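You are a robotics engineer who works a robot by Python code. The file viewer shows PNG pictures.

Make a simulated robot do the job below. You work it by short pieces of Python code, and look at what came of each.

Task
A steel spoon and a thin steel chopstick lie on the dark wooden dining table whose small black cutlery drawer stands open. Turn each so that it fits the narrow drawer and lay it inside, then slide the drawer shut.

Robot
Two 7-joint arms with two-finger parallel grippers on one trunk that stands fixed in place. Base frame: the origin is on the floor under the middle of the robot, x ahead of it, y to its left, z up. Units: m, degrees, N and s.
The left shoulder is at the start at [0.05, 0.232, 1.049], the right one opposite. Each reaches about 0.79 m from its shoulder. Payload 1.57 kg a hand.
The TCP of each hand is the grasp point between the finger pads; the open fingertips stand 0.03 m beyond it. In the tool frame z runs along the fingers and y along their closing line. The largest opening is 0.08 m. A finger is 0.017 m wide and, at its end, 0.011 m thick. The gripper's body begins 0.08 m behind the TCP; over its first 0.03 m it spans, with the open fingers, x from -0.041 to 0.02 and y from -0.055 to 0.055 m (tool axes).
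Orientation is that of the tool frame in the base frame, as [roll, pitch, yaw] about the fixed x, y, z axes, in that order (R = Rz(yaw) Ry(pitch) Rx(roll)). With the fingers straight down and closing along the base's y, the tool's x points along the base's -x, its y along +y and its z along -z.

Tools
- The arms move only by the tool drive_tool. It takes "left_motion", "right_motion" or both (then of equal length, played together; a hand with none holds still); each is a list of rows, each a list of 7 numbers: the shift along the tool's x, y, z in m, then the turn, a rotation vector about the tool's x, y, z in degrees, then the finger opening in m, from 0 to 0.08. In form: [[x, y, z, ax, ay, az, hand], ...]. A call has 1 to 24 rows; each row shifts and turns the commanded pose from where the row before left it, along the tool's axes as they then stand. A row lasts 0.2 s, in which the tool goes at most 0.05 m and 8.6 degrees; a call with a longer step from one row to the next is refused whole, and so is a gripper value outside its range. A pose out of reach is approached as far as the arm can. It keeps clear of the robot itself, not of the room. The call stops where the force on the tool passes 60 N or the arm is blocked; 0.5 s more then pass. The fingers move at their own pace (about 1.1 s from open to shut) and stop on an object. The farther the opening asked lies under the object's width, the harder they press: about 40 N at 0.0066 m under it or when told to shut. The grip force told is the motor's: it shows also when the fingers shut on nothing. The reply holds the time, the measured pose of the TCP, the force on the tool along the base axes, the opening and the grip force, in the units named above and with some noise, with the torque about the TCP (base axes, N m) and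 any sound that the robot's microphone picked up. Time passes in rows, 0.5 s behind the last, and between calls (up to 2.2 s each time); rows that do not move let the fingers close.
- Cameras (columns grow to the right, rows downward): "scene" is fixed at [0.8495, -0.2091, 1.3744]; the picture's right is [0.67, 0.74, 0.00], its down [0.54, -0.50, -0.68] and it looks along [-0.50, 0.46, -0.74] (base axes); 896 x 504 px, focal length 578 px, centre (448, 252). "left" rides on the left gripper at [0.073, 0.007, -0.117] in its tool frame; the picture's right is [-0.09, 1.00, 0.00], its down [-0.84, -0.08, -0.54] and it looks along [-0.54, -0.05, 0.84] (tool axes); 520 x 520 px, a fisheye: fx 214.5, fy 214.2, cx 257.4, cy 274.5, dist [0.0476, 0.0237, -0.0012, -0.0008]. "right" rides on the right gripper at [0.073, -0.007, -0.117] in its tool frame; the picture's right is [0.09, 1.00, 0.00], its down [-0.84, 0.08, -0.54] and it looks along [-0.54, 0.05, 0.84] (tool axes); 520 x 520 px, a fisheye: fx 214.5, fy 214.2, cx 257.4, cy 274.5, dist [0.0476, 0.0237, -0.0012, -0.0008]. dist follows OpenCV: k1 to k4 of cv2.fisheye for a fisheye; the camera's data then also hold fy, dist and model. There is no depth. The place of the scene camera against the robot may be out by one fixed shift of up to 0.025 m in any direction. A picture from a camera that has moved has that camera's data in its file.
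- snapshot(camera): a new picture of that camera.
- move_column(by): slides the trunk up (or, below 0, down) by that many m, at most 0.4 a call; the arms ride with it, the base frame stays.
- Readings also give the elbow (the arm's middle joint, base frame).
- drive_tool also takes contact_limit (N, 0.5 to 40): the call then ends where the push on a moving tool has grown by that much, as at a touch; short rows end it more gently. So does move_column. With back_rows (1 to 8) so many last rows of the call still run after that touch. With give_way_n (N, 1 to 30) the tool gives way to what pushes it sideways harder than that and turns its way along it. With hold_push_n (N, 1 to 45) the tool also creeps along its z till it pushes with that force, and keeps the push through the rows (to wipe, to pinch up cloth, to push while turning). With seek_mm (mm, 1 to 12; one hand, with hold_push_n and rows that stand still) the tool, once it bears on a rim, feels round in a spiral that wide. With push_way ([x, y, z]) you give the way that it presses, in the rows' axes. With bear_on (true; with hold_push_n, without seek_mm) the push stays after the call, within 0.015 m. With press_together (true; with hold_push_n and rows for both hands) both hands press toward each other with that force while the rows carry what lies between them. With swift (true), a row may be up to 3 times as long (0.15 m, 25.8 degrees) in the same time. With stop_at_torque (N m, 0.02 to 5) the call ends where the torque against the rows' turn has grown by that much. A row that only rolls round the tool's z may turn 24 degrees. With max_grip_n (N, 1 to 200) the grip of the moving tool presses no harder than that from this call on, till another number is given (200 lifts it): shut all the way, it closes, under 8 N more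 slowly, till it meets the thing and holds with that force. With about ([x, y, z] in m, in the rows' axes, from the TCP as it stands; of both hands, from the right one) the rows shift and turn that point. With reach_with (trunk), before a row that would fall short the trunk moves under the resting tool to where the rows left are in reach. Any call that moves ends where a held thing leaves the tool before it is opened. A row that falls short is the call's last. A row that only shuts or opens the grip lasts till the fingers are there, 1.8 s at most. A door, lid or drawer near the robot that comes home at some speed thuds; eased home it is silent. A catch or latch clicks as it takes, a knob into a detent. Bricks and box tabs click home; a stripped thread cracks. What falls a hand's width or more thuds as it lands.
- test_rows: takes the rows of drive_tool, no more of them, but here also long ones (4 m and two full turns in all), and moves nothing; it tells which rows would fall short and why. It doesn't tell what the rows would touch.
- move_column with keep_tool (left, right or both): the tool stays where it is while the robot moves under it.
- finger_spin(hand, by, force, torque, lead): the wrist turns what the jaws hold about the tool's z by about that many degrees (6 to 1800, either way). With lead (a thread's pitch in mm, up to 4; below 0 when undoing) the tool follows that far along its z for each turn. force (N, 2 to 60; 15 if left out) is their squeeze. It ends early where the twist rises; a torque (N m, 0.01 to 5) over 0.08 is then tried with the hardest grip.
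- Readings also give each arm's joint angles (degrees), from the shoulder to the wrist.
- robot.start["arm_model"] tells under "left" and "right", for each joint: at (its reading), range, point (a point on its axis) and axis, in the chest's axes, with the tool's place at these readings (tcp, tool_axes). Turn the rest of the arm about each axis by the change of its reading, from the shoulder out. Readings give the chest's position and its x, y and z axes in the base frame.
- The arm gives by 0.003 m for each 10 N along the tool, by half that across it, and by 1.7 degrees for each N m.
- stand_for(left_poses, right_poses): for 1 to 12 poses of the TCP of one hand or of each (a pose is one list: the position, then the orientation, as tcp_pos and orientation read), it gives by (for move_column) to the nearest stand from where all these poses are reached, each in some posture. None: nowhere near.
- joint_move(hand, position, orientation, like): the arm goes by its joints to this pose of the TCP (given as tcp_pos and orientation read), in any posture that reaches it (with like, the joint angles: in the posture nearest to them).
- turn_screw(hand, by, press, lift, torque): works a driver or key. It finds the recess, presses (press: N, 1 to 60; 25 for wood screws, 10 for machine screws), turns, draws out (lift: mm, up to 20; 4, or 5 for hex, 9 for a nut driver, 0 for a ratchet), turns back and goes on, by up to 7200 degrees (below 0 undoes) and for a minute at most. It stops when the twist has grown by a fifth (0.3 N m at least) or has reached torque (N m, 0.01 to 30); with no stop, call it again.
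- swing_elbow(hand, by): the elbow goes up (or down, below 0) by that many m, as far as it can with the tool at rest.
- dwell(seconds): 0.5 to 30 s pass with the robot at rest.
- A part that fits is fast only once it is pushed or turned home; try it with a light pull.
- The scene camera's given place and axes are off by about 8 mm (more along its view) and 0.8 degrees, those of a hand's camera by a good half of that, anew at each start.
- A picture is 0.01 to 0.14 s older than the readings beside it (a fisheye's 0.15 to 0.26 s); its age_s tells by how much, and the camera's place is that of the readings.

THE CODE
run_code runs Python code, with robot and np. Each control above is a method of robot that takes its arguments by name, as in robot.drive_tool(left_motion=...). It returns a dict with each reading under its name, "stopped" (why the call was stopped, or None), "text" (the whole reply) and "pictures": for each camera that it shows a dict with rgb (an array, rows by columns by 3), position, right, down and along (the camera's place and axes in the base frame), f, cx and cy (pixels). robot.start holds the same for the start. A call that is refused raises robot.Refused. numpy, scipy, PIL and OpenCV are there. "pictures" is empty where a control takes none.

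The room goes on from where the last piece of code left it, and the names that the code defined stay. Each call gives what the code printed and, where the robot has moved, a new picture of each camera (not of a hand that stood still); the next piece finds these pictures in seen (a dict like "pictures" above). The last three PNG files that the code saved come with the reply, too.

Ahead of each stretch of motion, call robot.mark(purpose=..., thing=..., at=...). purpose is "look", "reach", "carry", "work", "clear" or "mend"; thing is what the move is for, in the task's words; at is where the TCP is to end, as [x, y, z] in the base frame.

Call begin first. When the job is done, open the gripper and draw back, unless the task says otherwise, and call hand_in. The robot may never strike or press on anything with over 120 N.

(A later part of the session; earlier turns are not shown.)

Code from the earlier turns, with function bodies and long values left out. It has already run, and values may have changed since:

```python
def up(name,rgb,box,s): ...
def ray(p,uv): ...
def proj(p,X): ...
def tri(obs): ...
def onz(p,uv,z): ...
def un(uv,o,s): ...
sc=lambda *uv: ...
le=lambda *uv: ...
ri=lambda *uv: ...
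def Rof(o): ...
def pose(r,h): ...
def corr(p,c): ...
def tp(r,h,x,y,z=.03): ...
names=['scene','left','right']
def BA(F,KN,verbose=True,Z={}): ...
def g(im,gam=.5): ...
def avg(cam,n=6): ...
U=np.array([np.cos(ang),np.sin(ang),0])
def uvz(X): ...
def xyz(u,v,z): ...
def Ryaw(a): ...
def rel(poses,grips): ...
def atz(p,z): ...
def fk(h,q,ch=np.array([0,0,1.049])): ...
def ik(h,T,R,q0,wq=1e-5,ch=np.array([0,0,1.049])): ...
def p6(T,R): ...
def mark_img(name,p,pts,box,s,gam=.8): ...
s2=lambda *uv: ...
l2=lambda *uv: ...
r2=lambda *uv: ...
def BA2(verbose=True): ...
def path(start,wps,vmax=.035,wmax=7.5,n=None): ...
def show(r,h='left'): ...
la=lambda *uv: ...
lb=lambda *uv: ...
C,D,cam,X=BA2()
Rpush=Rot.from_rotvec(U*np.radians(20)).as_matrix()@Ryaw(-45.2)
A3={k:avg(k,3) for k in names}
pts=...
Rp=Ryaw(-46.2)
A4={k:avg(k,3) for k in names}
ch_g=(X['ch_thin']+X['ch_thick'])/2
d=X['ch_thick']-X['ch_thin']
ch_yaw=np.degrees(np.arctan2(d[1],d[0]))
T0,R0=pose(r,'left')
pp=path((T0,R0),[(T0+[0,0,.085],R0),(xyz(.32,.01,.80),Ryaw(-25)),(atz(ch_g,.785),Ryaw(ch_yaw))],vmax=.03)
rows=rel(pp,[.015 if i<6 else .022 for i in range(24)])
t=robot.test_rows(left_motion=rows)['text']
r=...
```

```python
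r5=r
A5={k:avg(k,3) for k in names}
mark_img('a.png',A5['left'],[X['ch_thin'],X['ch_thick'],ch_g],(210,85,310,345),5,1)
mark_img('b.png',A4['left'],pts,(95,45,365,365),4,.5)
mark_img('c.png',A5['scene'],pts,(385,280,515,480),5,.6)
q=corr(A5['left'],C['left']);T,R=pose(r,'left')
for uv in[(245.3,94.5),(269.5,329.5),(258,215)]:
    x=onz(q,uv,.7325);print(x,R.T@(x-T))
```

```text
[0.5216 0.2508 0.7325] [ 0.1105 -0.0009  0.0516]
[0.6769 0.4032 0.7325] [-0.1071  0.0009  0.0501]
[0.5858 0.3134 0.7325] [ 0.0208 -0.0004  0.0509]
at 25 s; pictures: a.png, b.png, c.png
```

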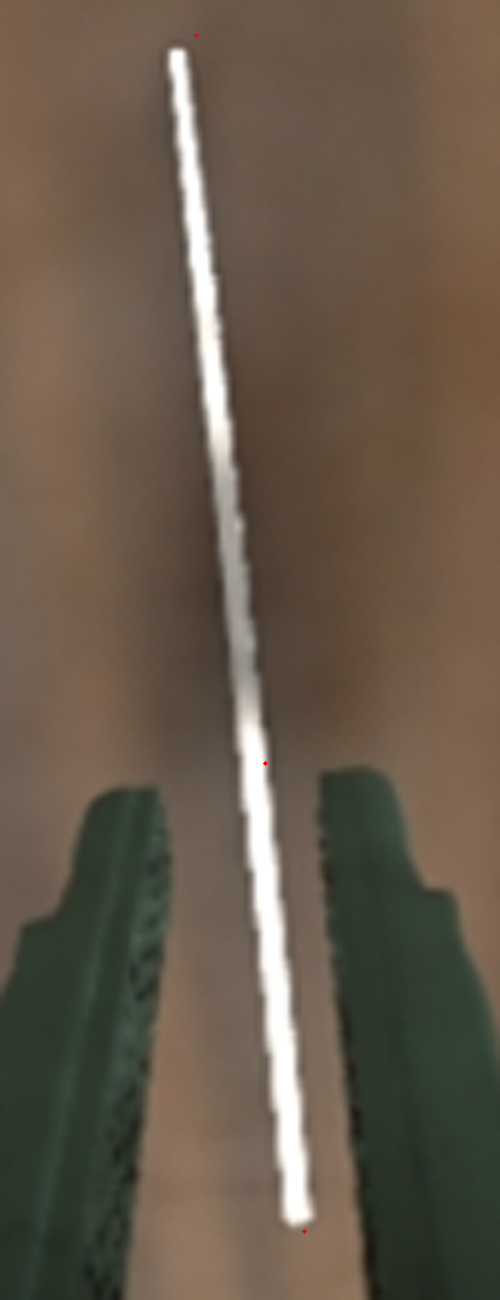

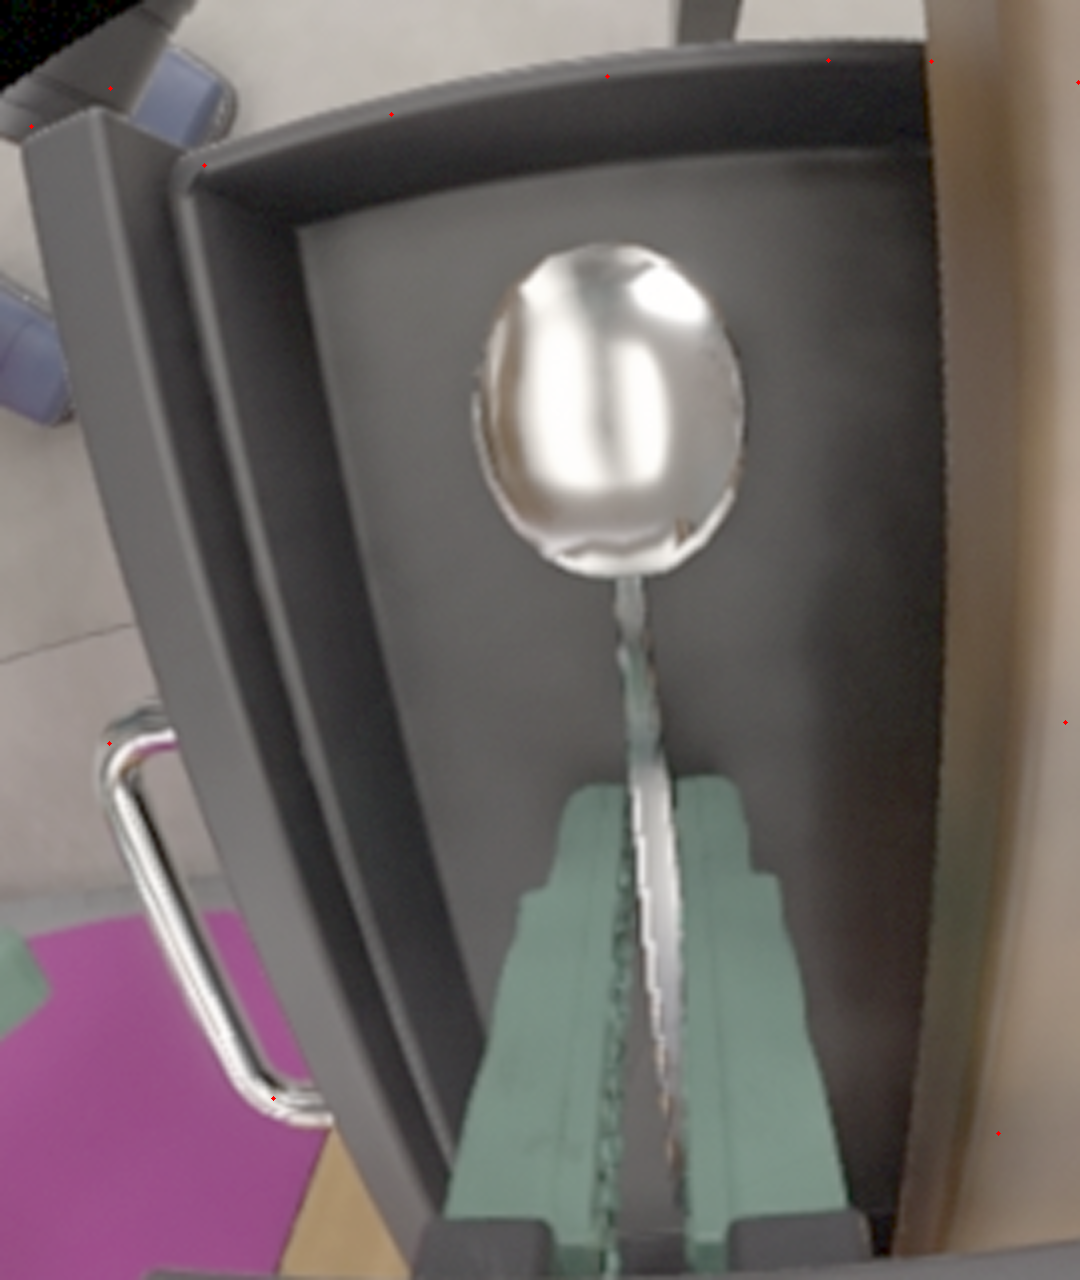

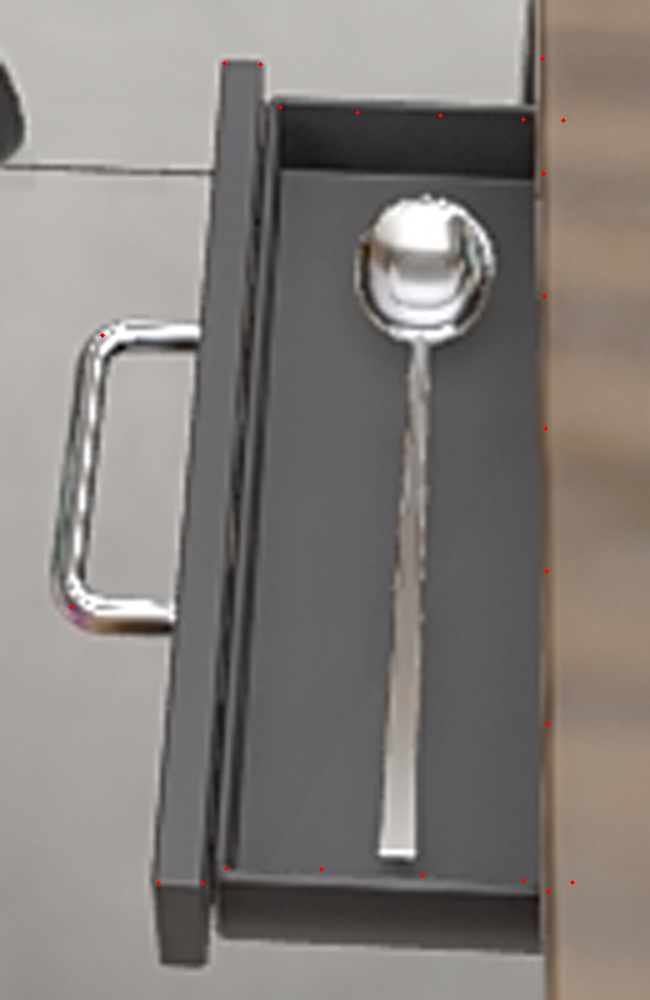

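```python
robot.mark(purpose='reach',thing='steel chopstick',at=[.6008,.3283,.7605])
rows=[[0,0,.004,0,0,-.1,.022]]*4+[[0,0,.002,0,0,0,.022]]+[[0,0,.001,0,0,0,.022]]*12
r=robot.drive_tool(left_motion=rows,contact_limit=3);show(r)
r6=r
A6={k:avg(k,3) for k in('left','scene')}
if r['stopped'] and r['left_tcp_pos'][2]<.764:
    r=robot.drive_tool(left_motion=[[0,0,-.0002,0,0,0,0]]+[[0,0,0,0,0,0,0]]*2,max_grip_n=22);show(r)
up('a.png',A6['left']['rgb'],(210,65,310,365),4)
```

```text
t 28.0 stop stopped in row 14 (left hand): the force on the tool changed by as much as was asked; the commanded pose now lies on the row's line, as far along as the tool got | [0.6, 0.328, 0.7605] [0.2182 0.1764 0.7605] [179.8, -0.2, -136.1] F [0.4, -0.5, 0.4] M [0.02, -0.01, 0.0] grip 0.022 0.0 {}
t 29.5 stop None | [0.6001, 0.3278, 0.7605] [0.2184 0.1763 0.7605] [179.8, -0.2, -136.1] F [-0.1, 0.1, 0.6] M [0.03, -0.01, 0.0] grip 0.005 20.8 {}
at 30 s; pictures: scene, left, a.png
```

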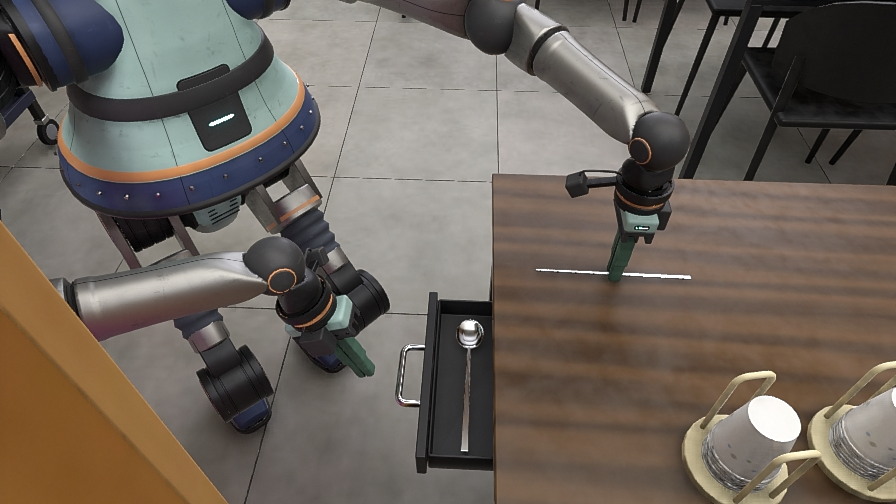

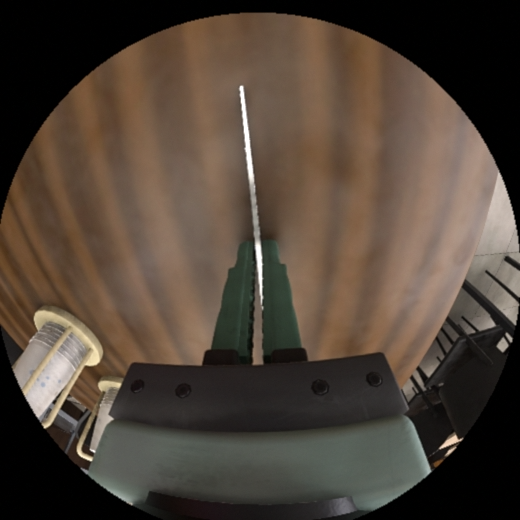

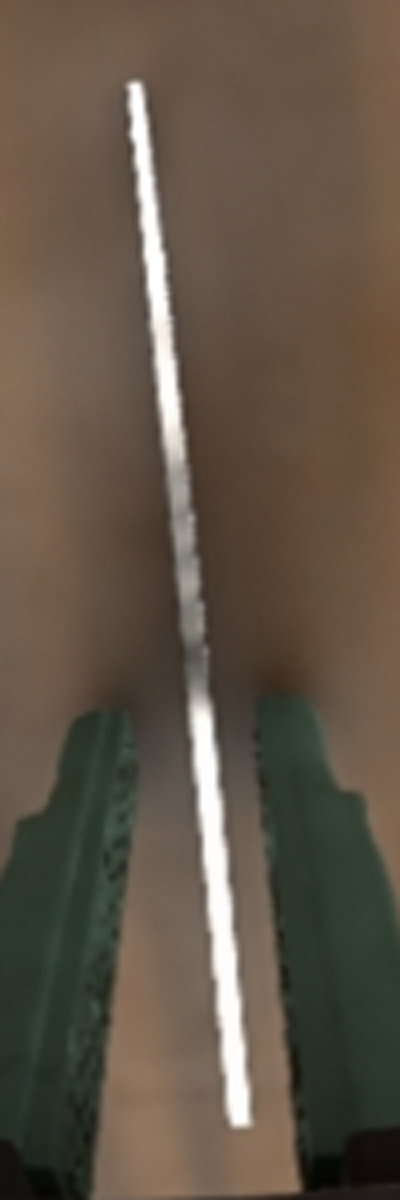

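```python
r7=r
q=corr(A6['left'],C['left']);T,R=pose(r6,'left')
for uv in[(135,81),(240,1127)]:
    x=onz(q,un(uv,(210,65),4),.7325);print('ends in tool',R.T@(x-T))
q=corr(A4['left'],C['left'])
for uv,z in[((298,229),.641),((450,195),.641),((700,156),.641),((400,690),.641),((480,1020),.641),((190,185),.673),((610,85),.673),((325,790),.673),((103,108),.682),((290,840),.682),((610,243),.649),((473,410),.649)]:
    print(uv,uvz(onz(q,un(uv,(95,45),4),z)))
q=corr(A5['scene'],C['scene'])
for uv,z in[((281,168),.641),((430,175),.641),((428,193),.649),((355,265),.649),((397,550),.647),((398,857),.645),((380,857),.645),((229,869),.673),((400,877),.673)]:
    print('sc',uv,uvz(onz(q,un(uv,(385,280),5),z)))
A7=avg('scene',4)
up('a.png',A7['rgb'],(525,230,705,300),7)
```

```text
ends in tool [ 0.1093 -0.      0.0284]
ends in tool [-0.1089  0.0006  0.0276]
(298, 229) [ 0.2396 -0.0748  0.641 ]
(450, 195) [ 0.2399 -0.0505  0.641 ]
(700, 156) [ 0.2393 -0.0133  0.641 ]
(400, 690) [ 0.318  -0.0732  0.641 ]
(480, 1020) [ 0.3921 -0.0743  0.641 ]
(190, 185) [ 0.2391 -0.0761  0.673 ]
(610, 85) [ 0.2387 -0.0248  0.673 ]
(325, 790) [ 0.3225 -0.077   0.673 ]
(103, 108) [ 0.2297 -0.0811  0.682 ]
(290, 840) [ 0.3256 -0.0802  0.682 ]
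(610, 243) [ 0.2528 -0.0276  0.649 ]
(473, 410) [ 0.274  -0.0504  0.649 ]
sc (281, 168) [ 0.2361 -0.0731  0.641 ]
sc (430, 175) [ 0.2363 -0.0268  0.641 ]
sc (428, 193) [ 0.249  -0.0274  0.649 ]
sc (355, 265) [ 0.2766 -0.0486  0.649 ]
sc (397, 550) [ 0.3697 -0.0333  0.647 ]
sc (398, 857) [ 0.4566 -0.0305  0.645 ]
sc (380, 857) [ 0.4568 -0.0352  0.645 ]
sc (229, 869) [ 0.474  -0.0726  0.673 ]
sc (400, 877) [ 0.4738 -0.0304  0.673 ]
at 30 s; pictures: a.png
```

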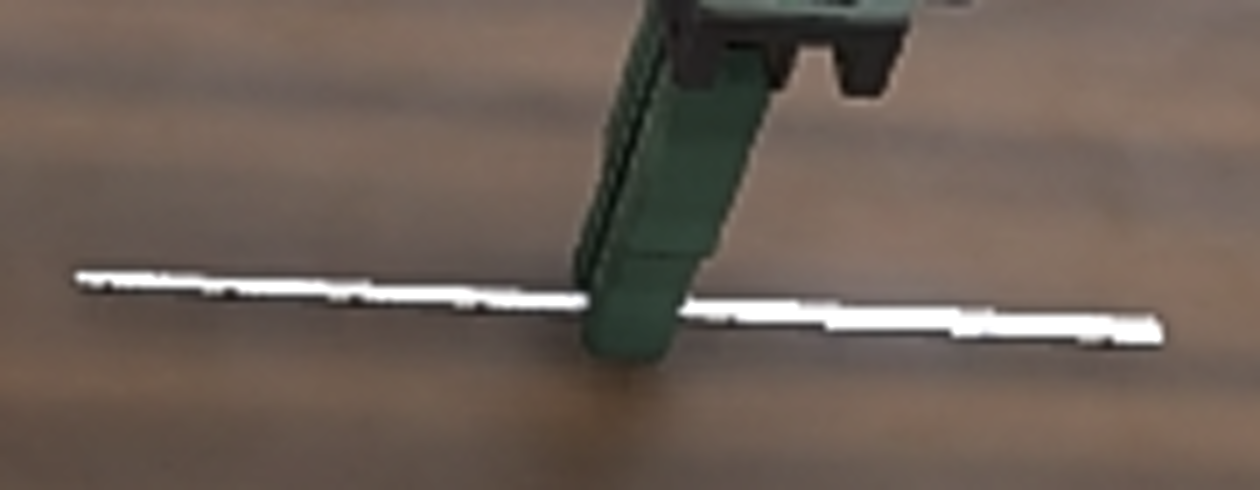

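```python
Rc=Ryaw(-42.7)
T0,R0=pose(r,'left')
pp=path((T0,R0),[(T0+[0,0,.025],R0),(xyz(.285,.06,.805),Ryaw(0)),(xyz(.3555,-.051,.783),Rc),(xyz(.357,-.0535,.722),Rc)],vmax=.03)
rows=rel(pp,[0]*24);t=robot.test_rows(left_motion=rows)['text'];print(len(rows),t)
if 'every row' in t:
    robot.mark(purpose='carry',thing='steel chopstick',at=xyz(.357,-.0545,.671).tolist())
    r=robot.drive_tool(left_motion=rows);show(r)
    r8=r
    A8={k:avg(k,3) for k in names}
    mark_img('a.png',A8['left'],[],(150,55,370,365),4,.5)
    mark_img('b.png',A8['right'],[],(270,80,520,400),4,.5)
    mark_img('c.png',A8['scene'],[],(385,280,515,480),5,.6)
```

```text
19 every row is in reach
t 33.7 stop None | [0.5352, 0.0669, 0.7207] [ 0.3578 -0.0536  0.7207] [179.7, -0.2, 137.5] F [-0.1, -0.4, -0.2] M [-0.04, -0.04, -0.02] grip 0.005 20.9 {}
at 34 s; pictures: scene, left, a.png, b.png, c.png
```

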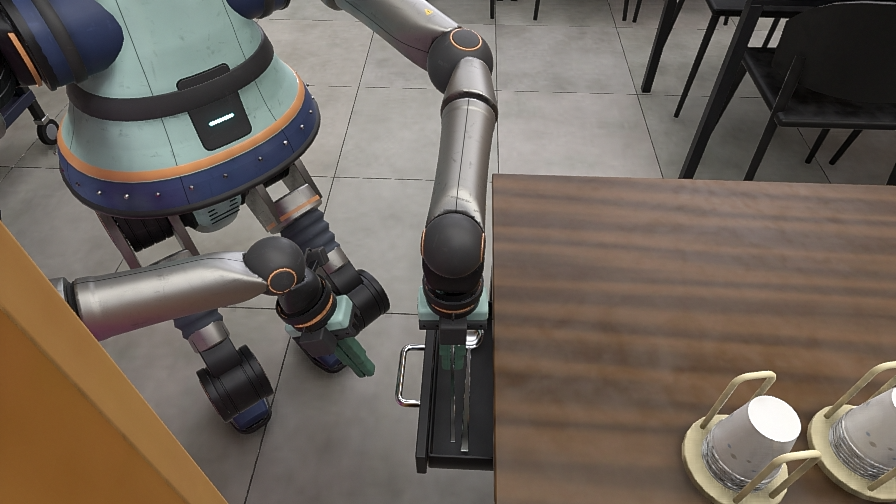

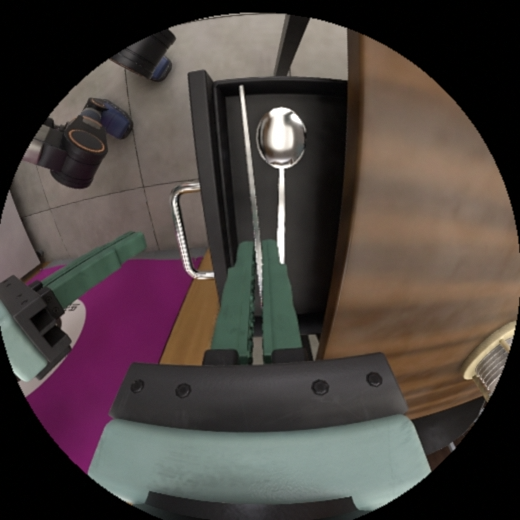

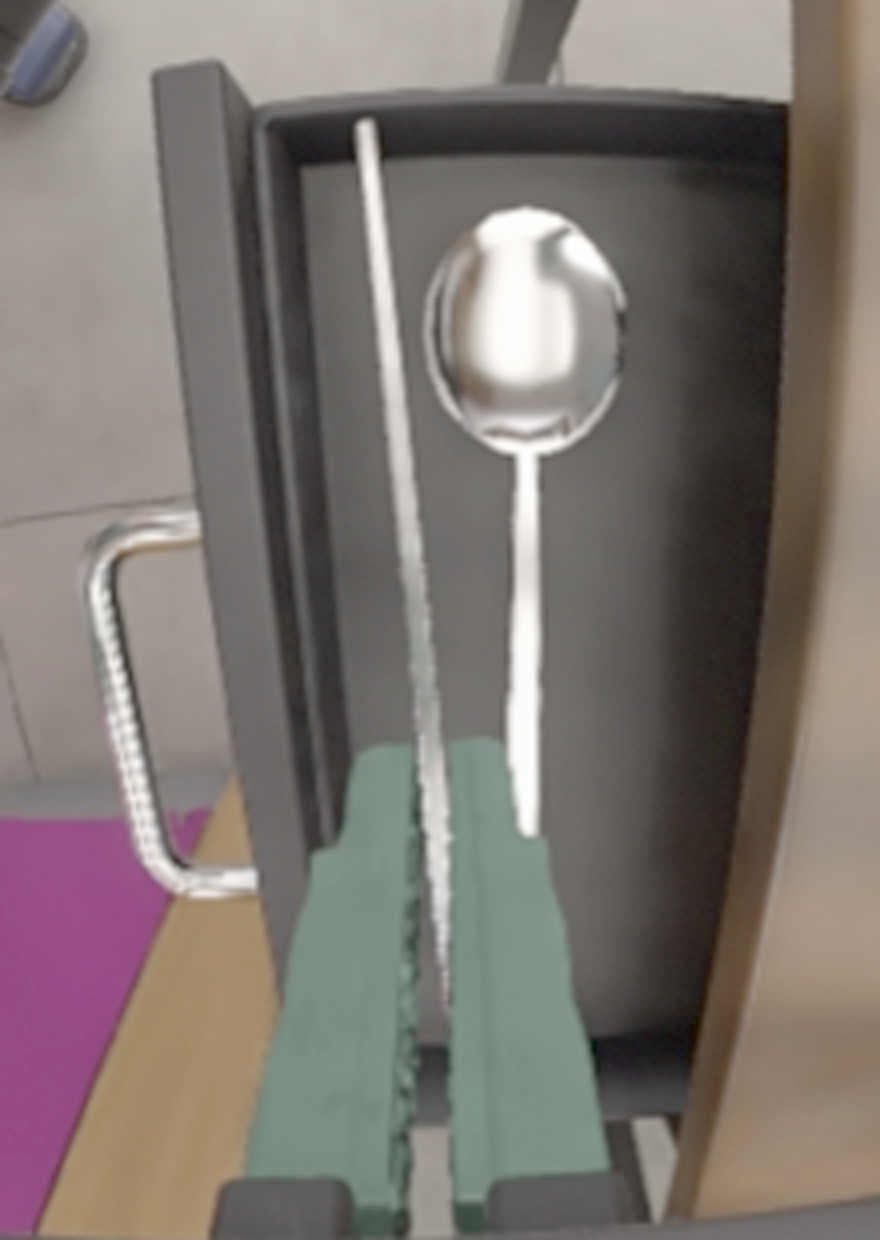

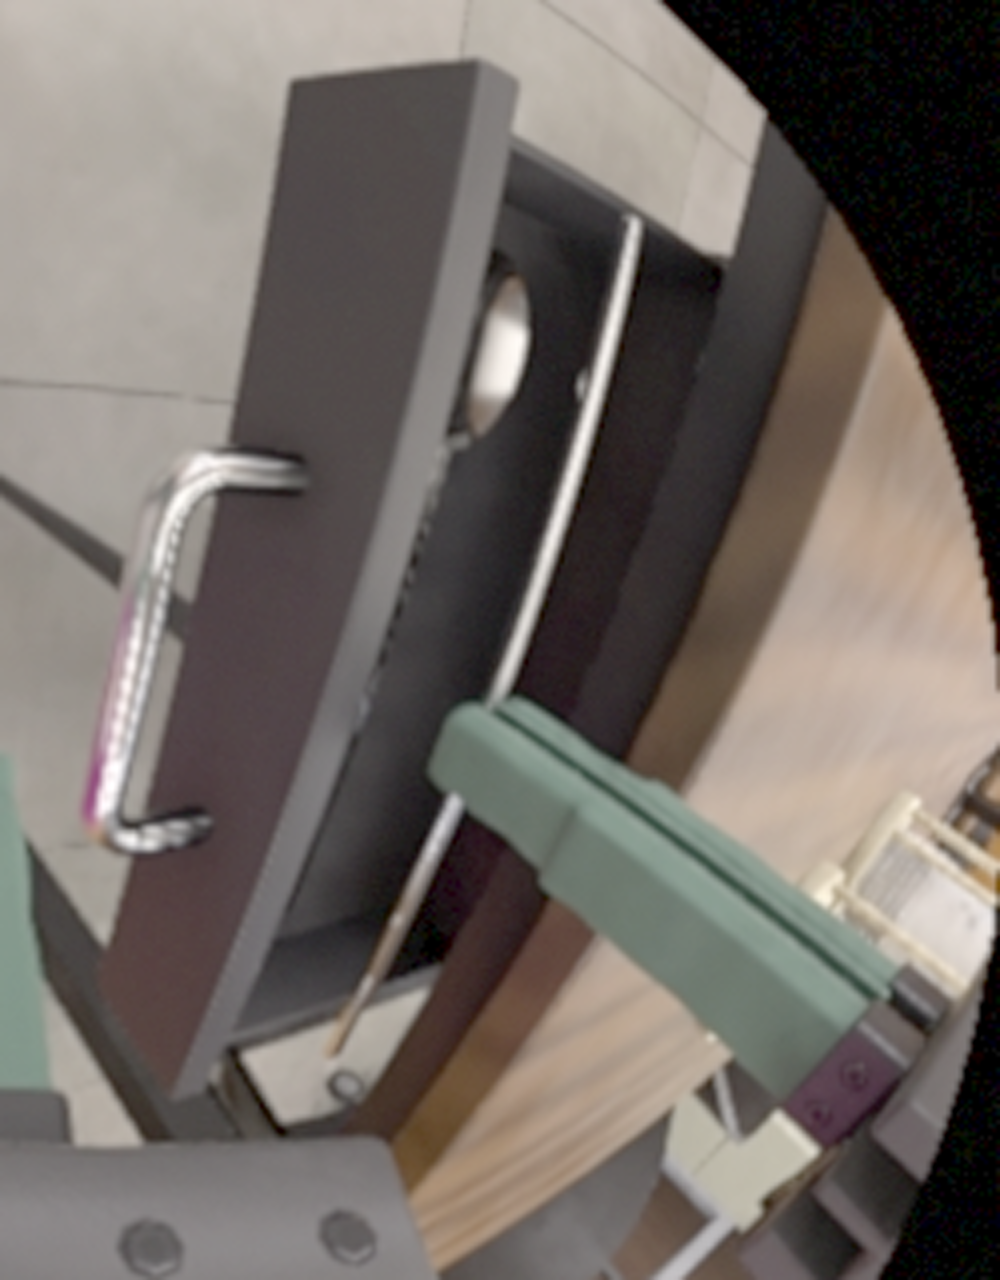

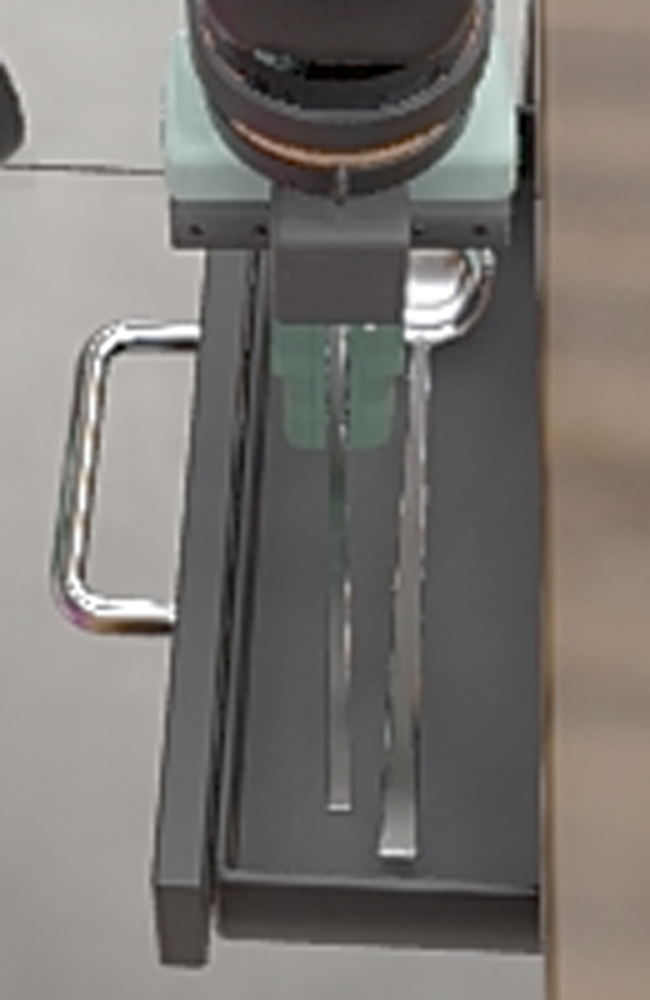

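```python
ql,qr,qs=[corr(A8[k],C[k]) for k in('left','right','scene')]
L=lambda *uv:(ql,un(uv,(150,55),4));Rr=lambda *uv:(qr,un(uv,(270,80),4));Sc=lambda *uv:(qs,un(uv,(385,280),5))
x,e=tri([L(365,119),Rr(634,216)]);print('thin',uvz(x),e,uvz(onz(*L(365,119),.6925)))
x,e=tri([Sc(339,808),Rr(331,1054)]);print('thick',uvz(x),e,uvz(onz(*Sc(339,808),.6925)))
print('far wall',uvz(onz(*L(365,110),.673)),uvz(onz(*L(390,158),.641)))
print('near wall',uvz(onz(*L(432,1043),.641)),uvz(onz(*L(640,1037),.641)),uvz(onz(*Sc(339,874),.673)))
print('front wall',uvz(onz(*L(345,690),.641)),'spoon edge',uvz(onz(*L(510,760),.647)),uvz(onz(*L(424,330),.649)))
```

```text
thin [ 0.2463 -0.0604  0.6959] [[-0.3, -2.4], [-0.8, 1.7]] [ 0.2467 -0.0604  0.6925]
thick [ 0.4672 -0.0465  0.6949] [[-0.4, 0.2], [0.5, -0.2]] [ 0.4657 -0.046   0.6925]
far wall [ 0.2395 -0.0615  0.673 ] [ 0.2401 -0.0589  0.641 ]
near wall [ 0.4686 -0.0606  0.641 ] [0.4698 0.0036 0.641 ] [ 0.4739 -0.0454  0.673 ]
front wall [ 0.3558 -0.0762  0.641 ] spoon edge [ 0.3729 -0.0379  0.647 ] [ 0.2766 -0.0538  0.649 ]
at 34 s; pictures: none, as the robot has not moved
```

```python
T0,R0=pose(r,'left')
pp=path((T0,R0),[(xyz(.3572,-.055,.677),R0)],n=6)
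r=robot.drive_tool(left_motion=rel(pp,[0]*24)+[[0,0,.001,0,0,0,0]]*12,contact_limit=2.5);show(r)
A9={k:avg(k,2) for k in names}
mark_img('a.png',A9['left'],[],(120,45,400,365),3,.5)
mark_img('c.png',A9['scene'],[],(385,280,515,480),5,.6)
```

```text
t 37.9 stop stopped in row 15 (left hand): the force on the tool changed by as much as was asked; the commanded pose now lies on the row's line, as far along as the tool got | [0.5351, 0.0666, 0.6702] [ 0.3579 -0.0538  0.6702] [179.8, -0.1, 137.6] F [1.9, 0.2, 0.3] M [0.02, -0.02, 0.0] grip 0.005 20.7 {}
at 38 s; pictures: scene, left, a.png, c.png
```

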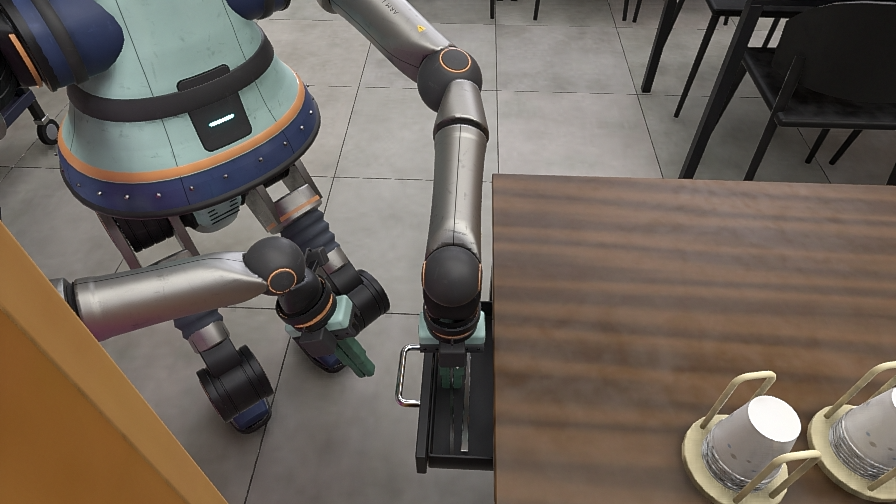

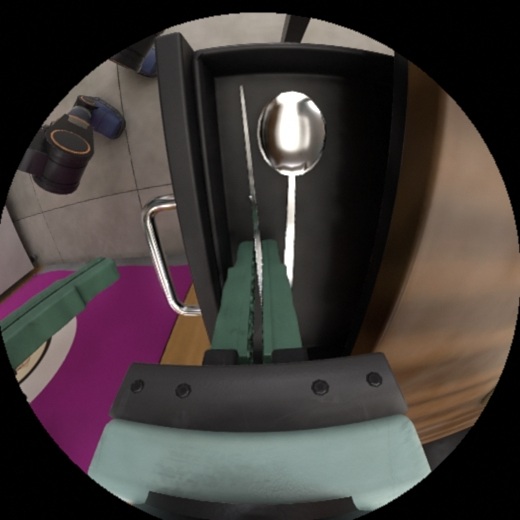

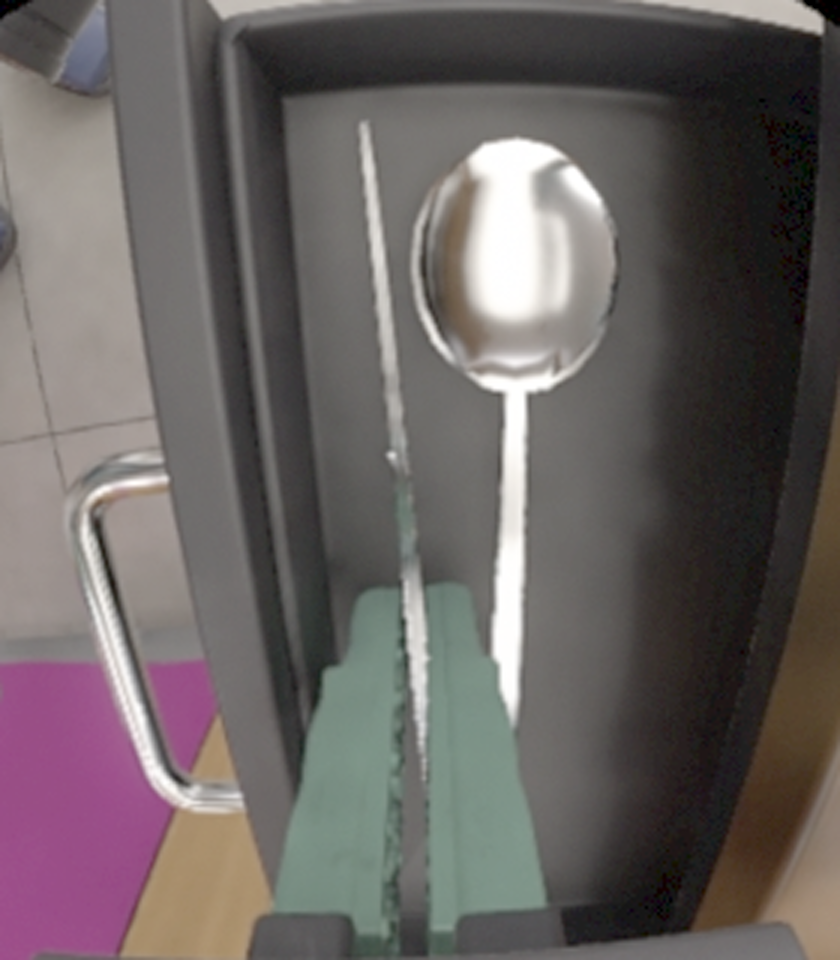

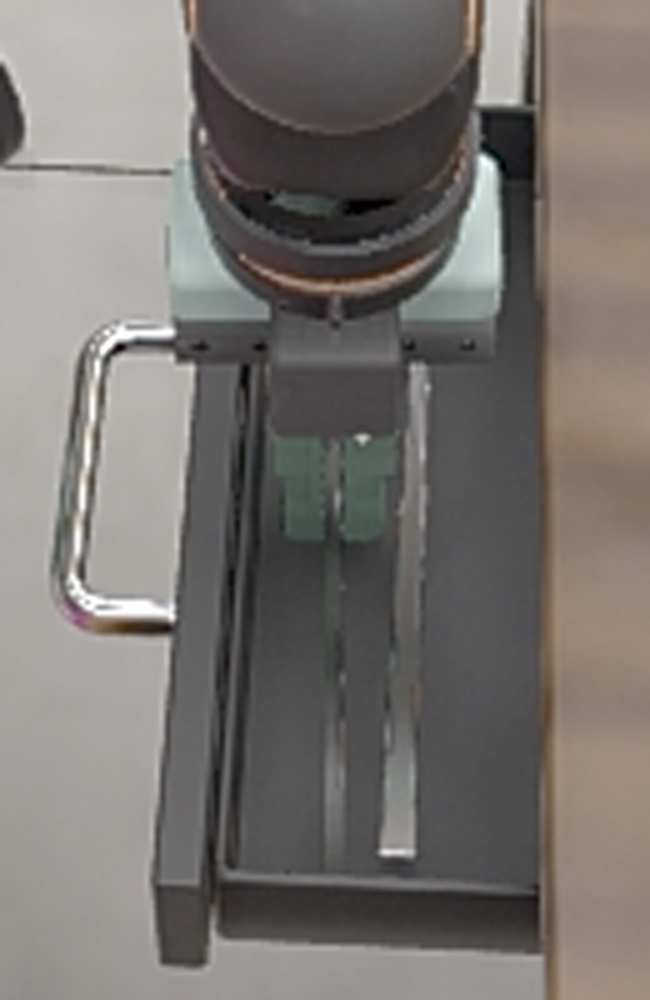

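```python
T0,R0=pose(r,'left');Tl=xyz(.20,.04,.87)
pp=path((T0,R0),[(T0+[0,0,.06],R0),(T0+[0,0,.11]-.01*U,R0),(Tl,Ryaw(-30))],vmax=.03)
rows=rel(pp,[.012 if p[0][2]<.79 else .08 for p in pp[:-1]])
t=robot.test_rows(left_motion=rows)['text'];print(len(rows),t)
robot.mark(purpose='clear',thing='steel chopstick',at=Tl.tolist())
r=robot.drive_tool(left_motion=[[0,0,0,0,0,0,.012]]+rows);show(r);show(r,'right')
A10={k:avg(k,3) for k in names}
mark_img('a.png',A10['left'],[],(60,150,300,380),4,.5)
mark_img('b.png',A10['right'],[],(200,80,520,400),3,.5)
mark_img('c.png',A10['scene'],[],(330,280,515,480),5,.6)
```

```text
13 every row is in reach
t 41.4 stop None | [0.4911, 0.2449, 0.8696] [0.2004 0.0406 0.8696] [179.8, 0.3, 149.8] F [-0.1, -0.4, 0.2] M [0.04, -0.01, -0.01] grip 0.0793 0.1 {}
t 41.4 stop None | [0.4409, -0.023, 0.6858] [ 0.3551 -0.1838  0.6858] [160.0, -0.1, 134.9] F [0.0, -0.1, 0.8] M [0.0, -0.02, 0.02] grip 0.0015 0.0 {}
at 41 s; pictures: scene, left, a.png, b.png, c.png
```

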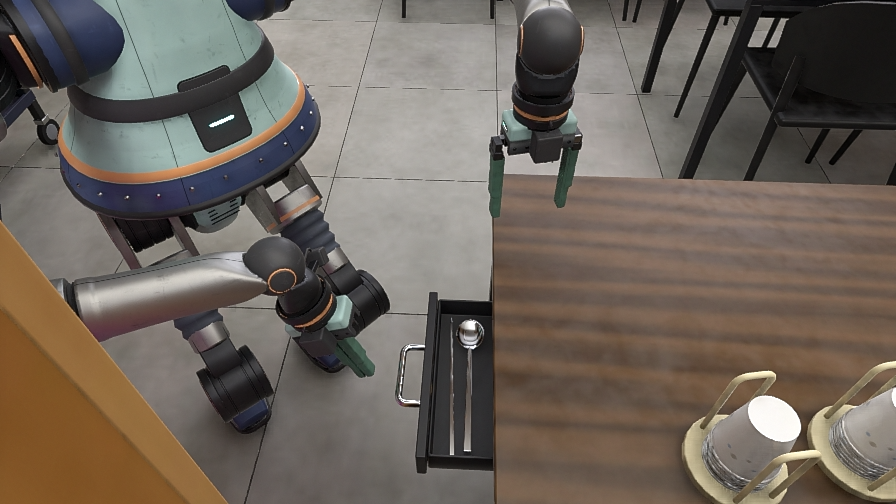

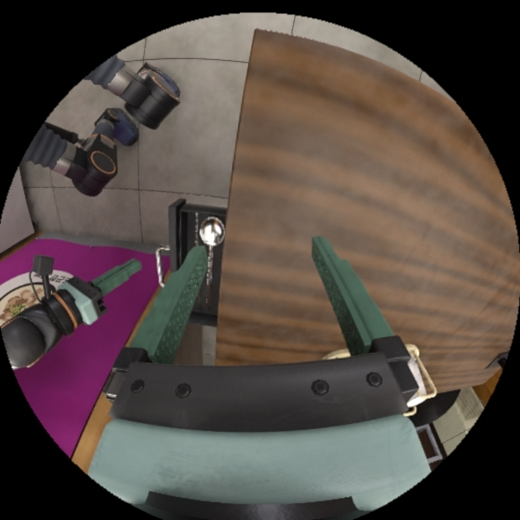

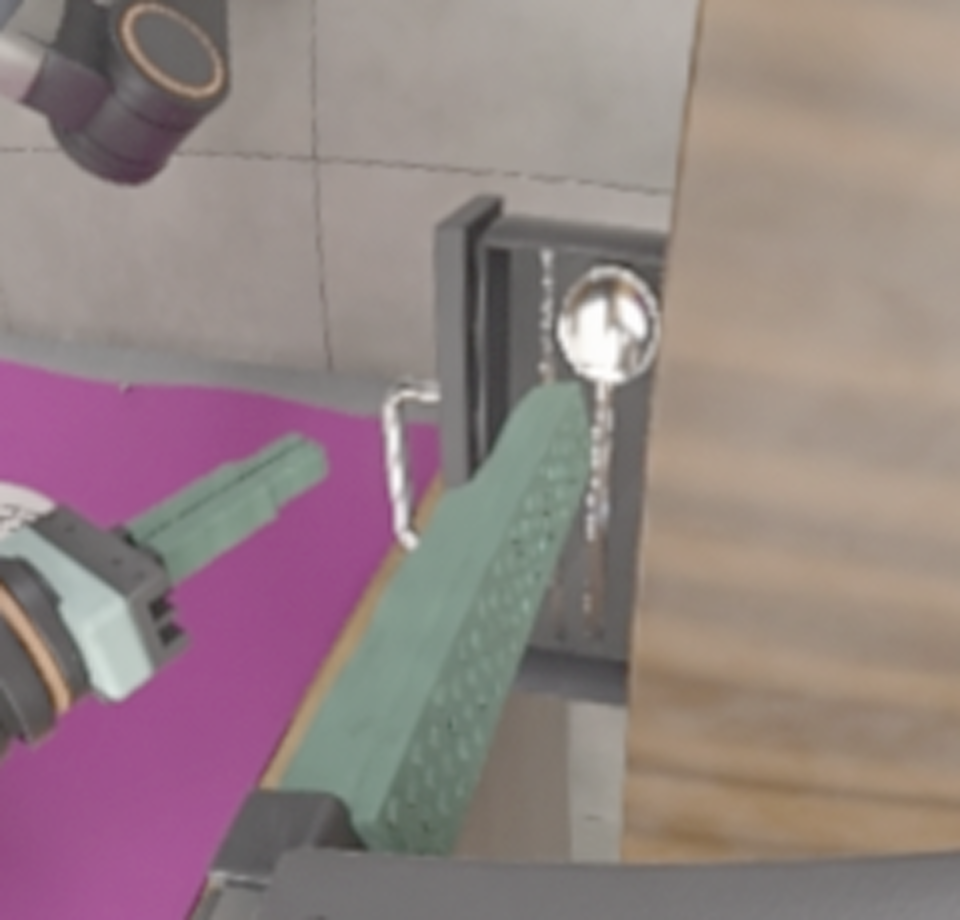

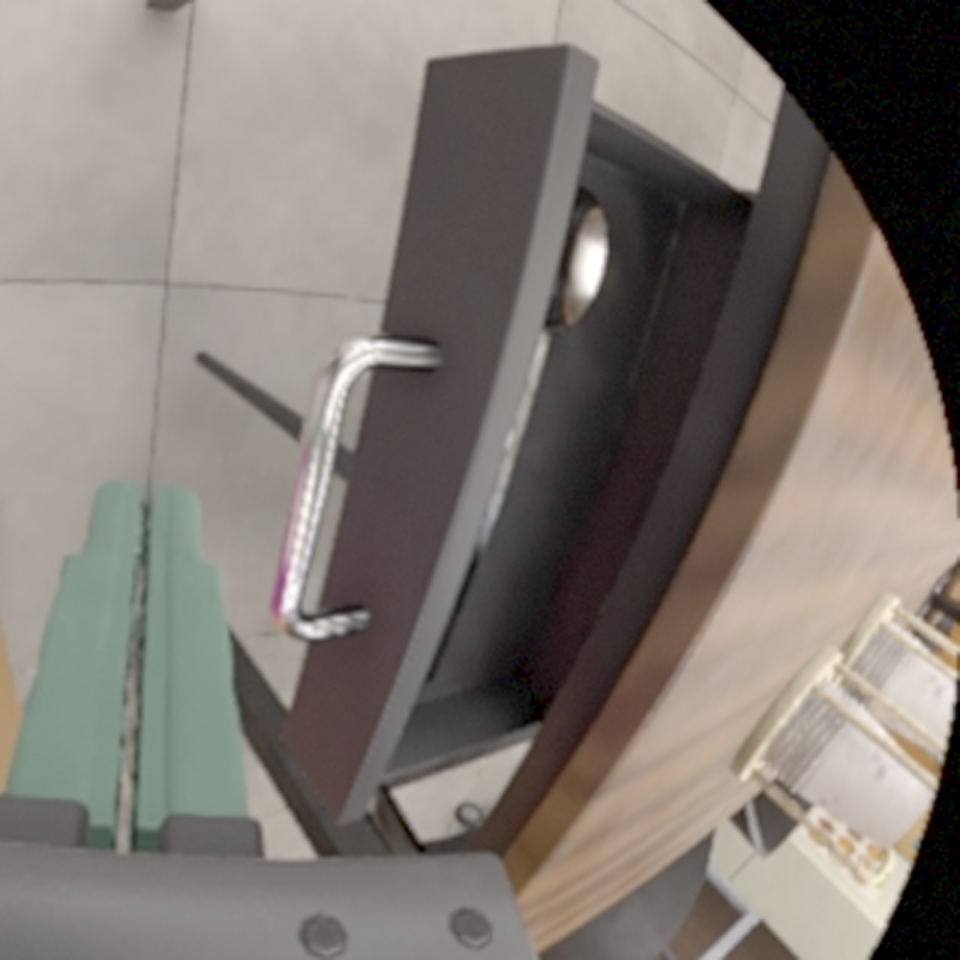

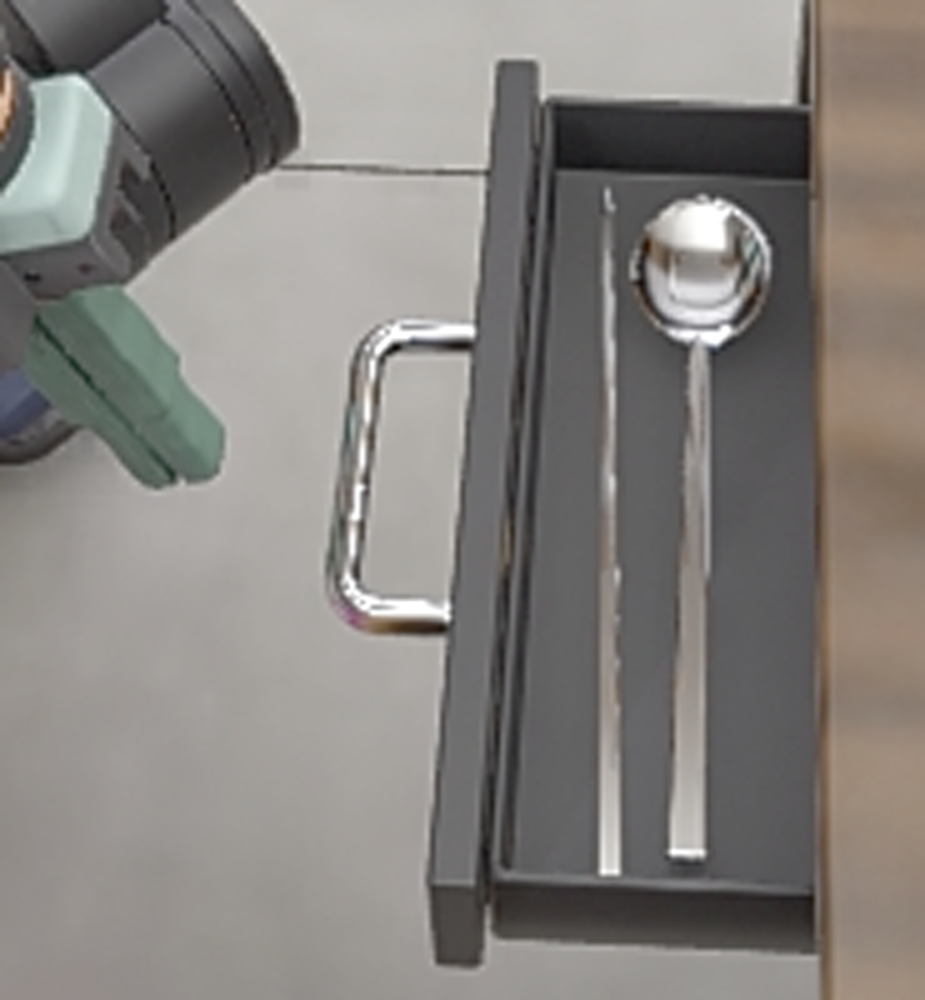

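```python
T0,R0=pose(r,'right');Ta=xyz(.355,-.150,.666)
pp=path((T0,R0),[(Ta,Rpush)],n=3)
vs=np.r_[-.150+np.arange(0,10)*.01,-.060+np.arange(1,16)*.002]
push=[(xyz(.355,v,.666),Rpush) for v in vs]
t=robot.test_rows(right_motion=rel([(T0,R0),push[0],push[-1]],[.002]*3))['text'];print(t)
if 'every row' in t:
    robot.mark(purpose='reach',thing='cutlery drawer',at=Ta.tolist())
    r=robot.drive_tool(right_motion=rel(pp,[.002]*24));show(r,'right')
    robot.mark(purpose='work',thing='cutlery drawer',at=xyz(.355,-.048,.666).tolist())
    r=robot.drive_tool(right_motion=rel(push,[.002]*24),contact_limit=12);show(r,'right');print(r['text'])
```

```text
every row is in reach
t 42.5 stop None | [0.4658, 0.0011, 0.6661] [ 0.3556 -0.1492  0.6661] [160.0, -0.1, 135.0] F [0.7, 0.5, 0.5] M [-0.06, -0.02, 0.01] grip 0.0015 0.0 {}
t 49.9 stop stopped in row 24 (right hand): the force on the tool changed by as much as was asked; the commanded pose now lies on the row's line, as far along as the tool got | [0.547, 0.0825, 0.6663] [ 0.355  -0.0342  0.6663] [160.6, -0.1, 134.7] F [-3.2, -3.8, -2.4] M [-0.04, 0.05, 0.01] grip 0.0009 0.0 {'heard': 'thud'}
clock: 49.9
left_tcp_pos: [0.4914, 0.2448, 0.8695]
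left_orientation: [179.7, 0.2, 149.8]
left_wrist_force: [1.2, -0.3, 0.1]
left_moment: [-0.01, 0.0, 0.07]
left_grip_width: 0.0793
left_grip_force: 0.0
left_joint angles: [89.5, 45.0, -83.3, 89.0, 89.4, -96.2, 13.7]
left_elbow: [0.2754, 0.4294, 1.0498]
right_tcp_pos: [0.547, 0.0825, 0.6663]
right_orientation: [160.6, -0.1, 134.7]
right_wrist_force: [-3.2, -3.8, -2.4]
right_moment: [-0.04, 0.05, 0.01]
right_grip_width: 0.0009
right_grip_force: 0.0
right_joint angles: [67.0, -6.9, -88.3, 44.2, -112.5, 57.7, -80.6]
right_elbow: [0.3144, -0.1769, 0.9362]
right joints allow a turn about the tool's z of: [270.0, -90.0]
trunk travel left (down, up): [-0.216, 0.226]
chest position: [-0.0002, -0.0003, 1.0467]
chest axes: [[1.0, 0.0, 0.0], [0.0, 1.0, 0.0002], [0.0, -0.0002, 1.0]]
heard: thud
stopped in row 24 (right hand): the force on the tool changed by as much as was asked; the commanded pose now lies on the row's line, as far along as the tool got
at 50 s; pictures: scene, right
```

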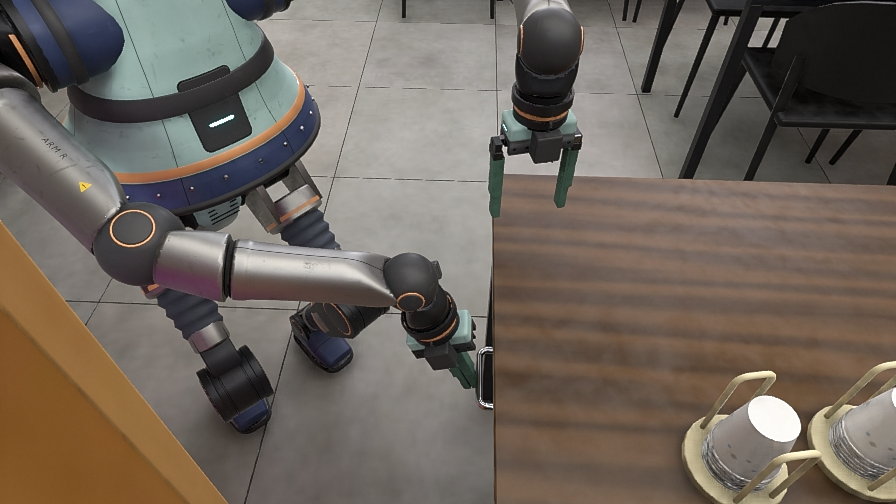

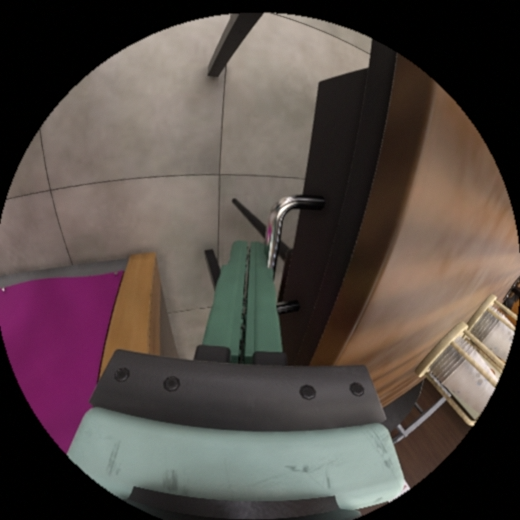

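```python
A11={k:avg(k,4) for k in('right','scene')}
mark_img('a.png',A11['right'],[],(220,20,450,380),4,.4)
mark_img('c.png',A11['scene'],[],(420,240,530,490),4,.6)
q=corr(A11['right'],C['right'])
print(uvz(onz(q,(319,82),.634)),uvz(onz(corr(A10['right'],C['right']),un((428,63),(200,80),3),.634)))
```

```text
[0.2292 0.0151 0.634 ] [ 0.23   -0.0956  0.634 ]
at 50 s; pictures: a.png, c.png
```

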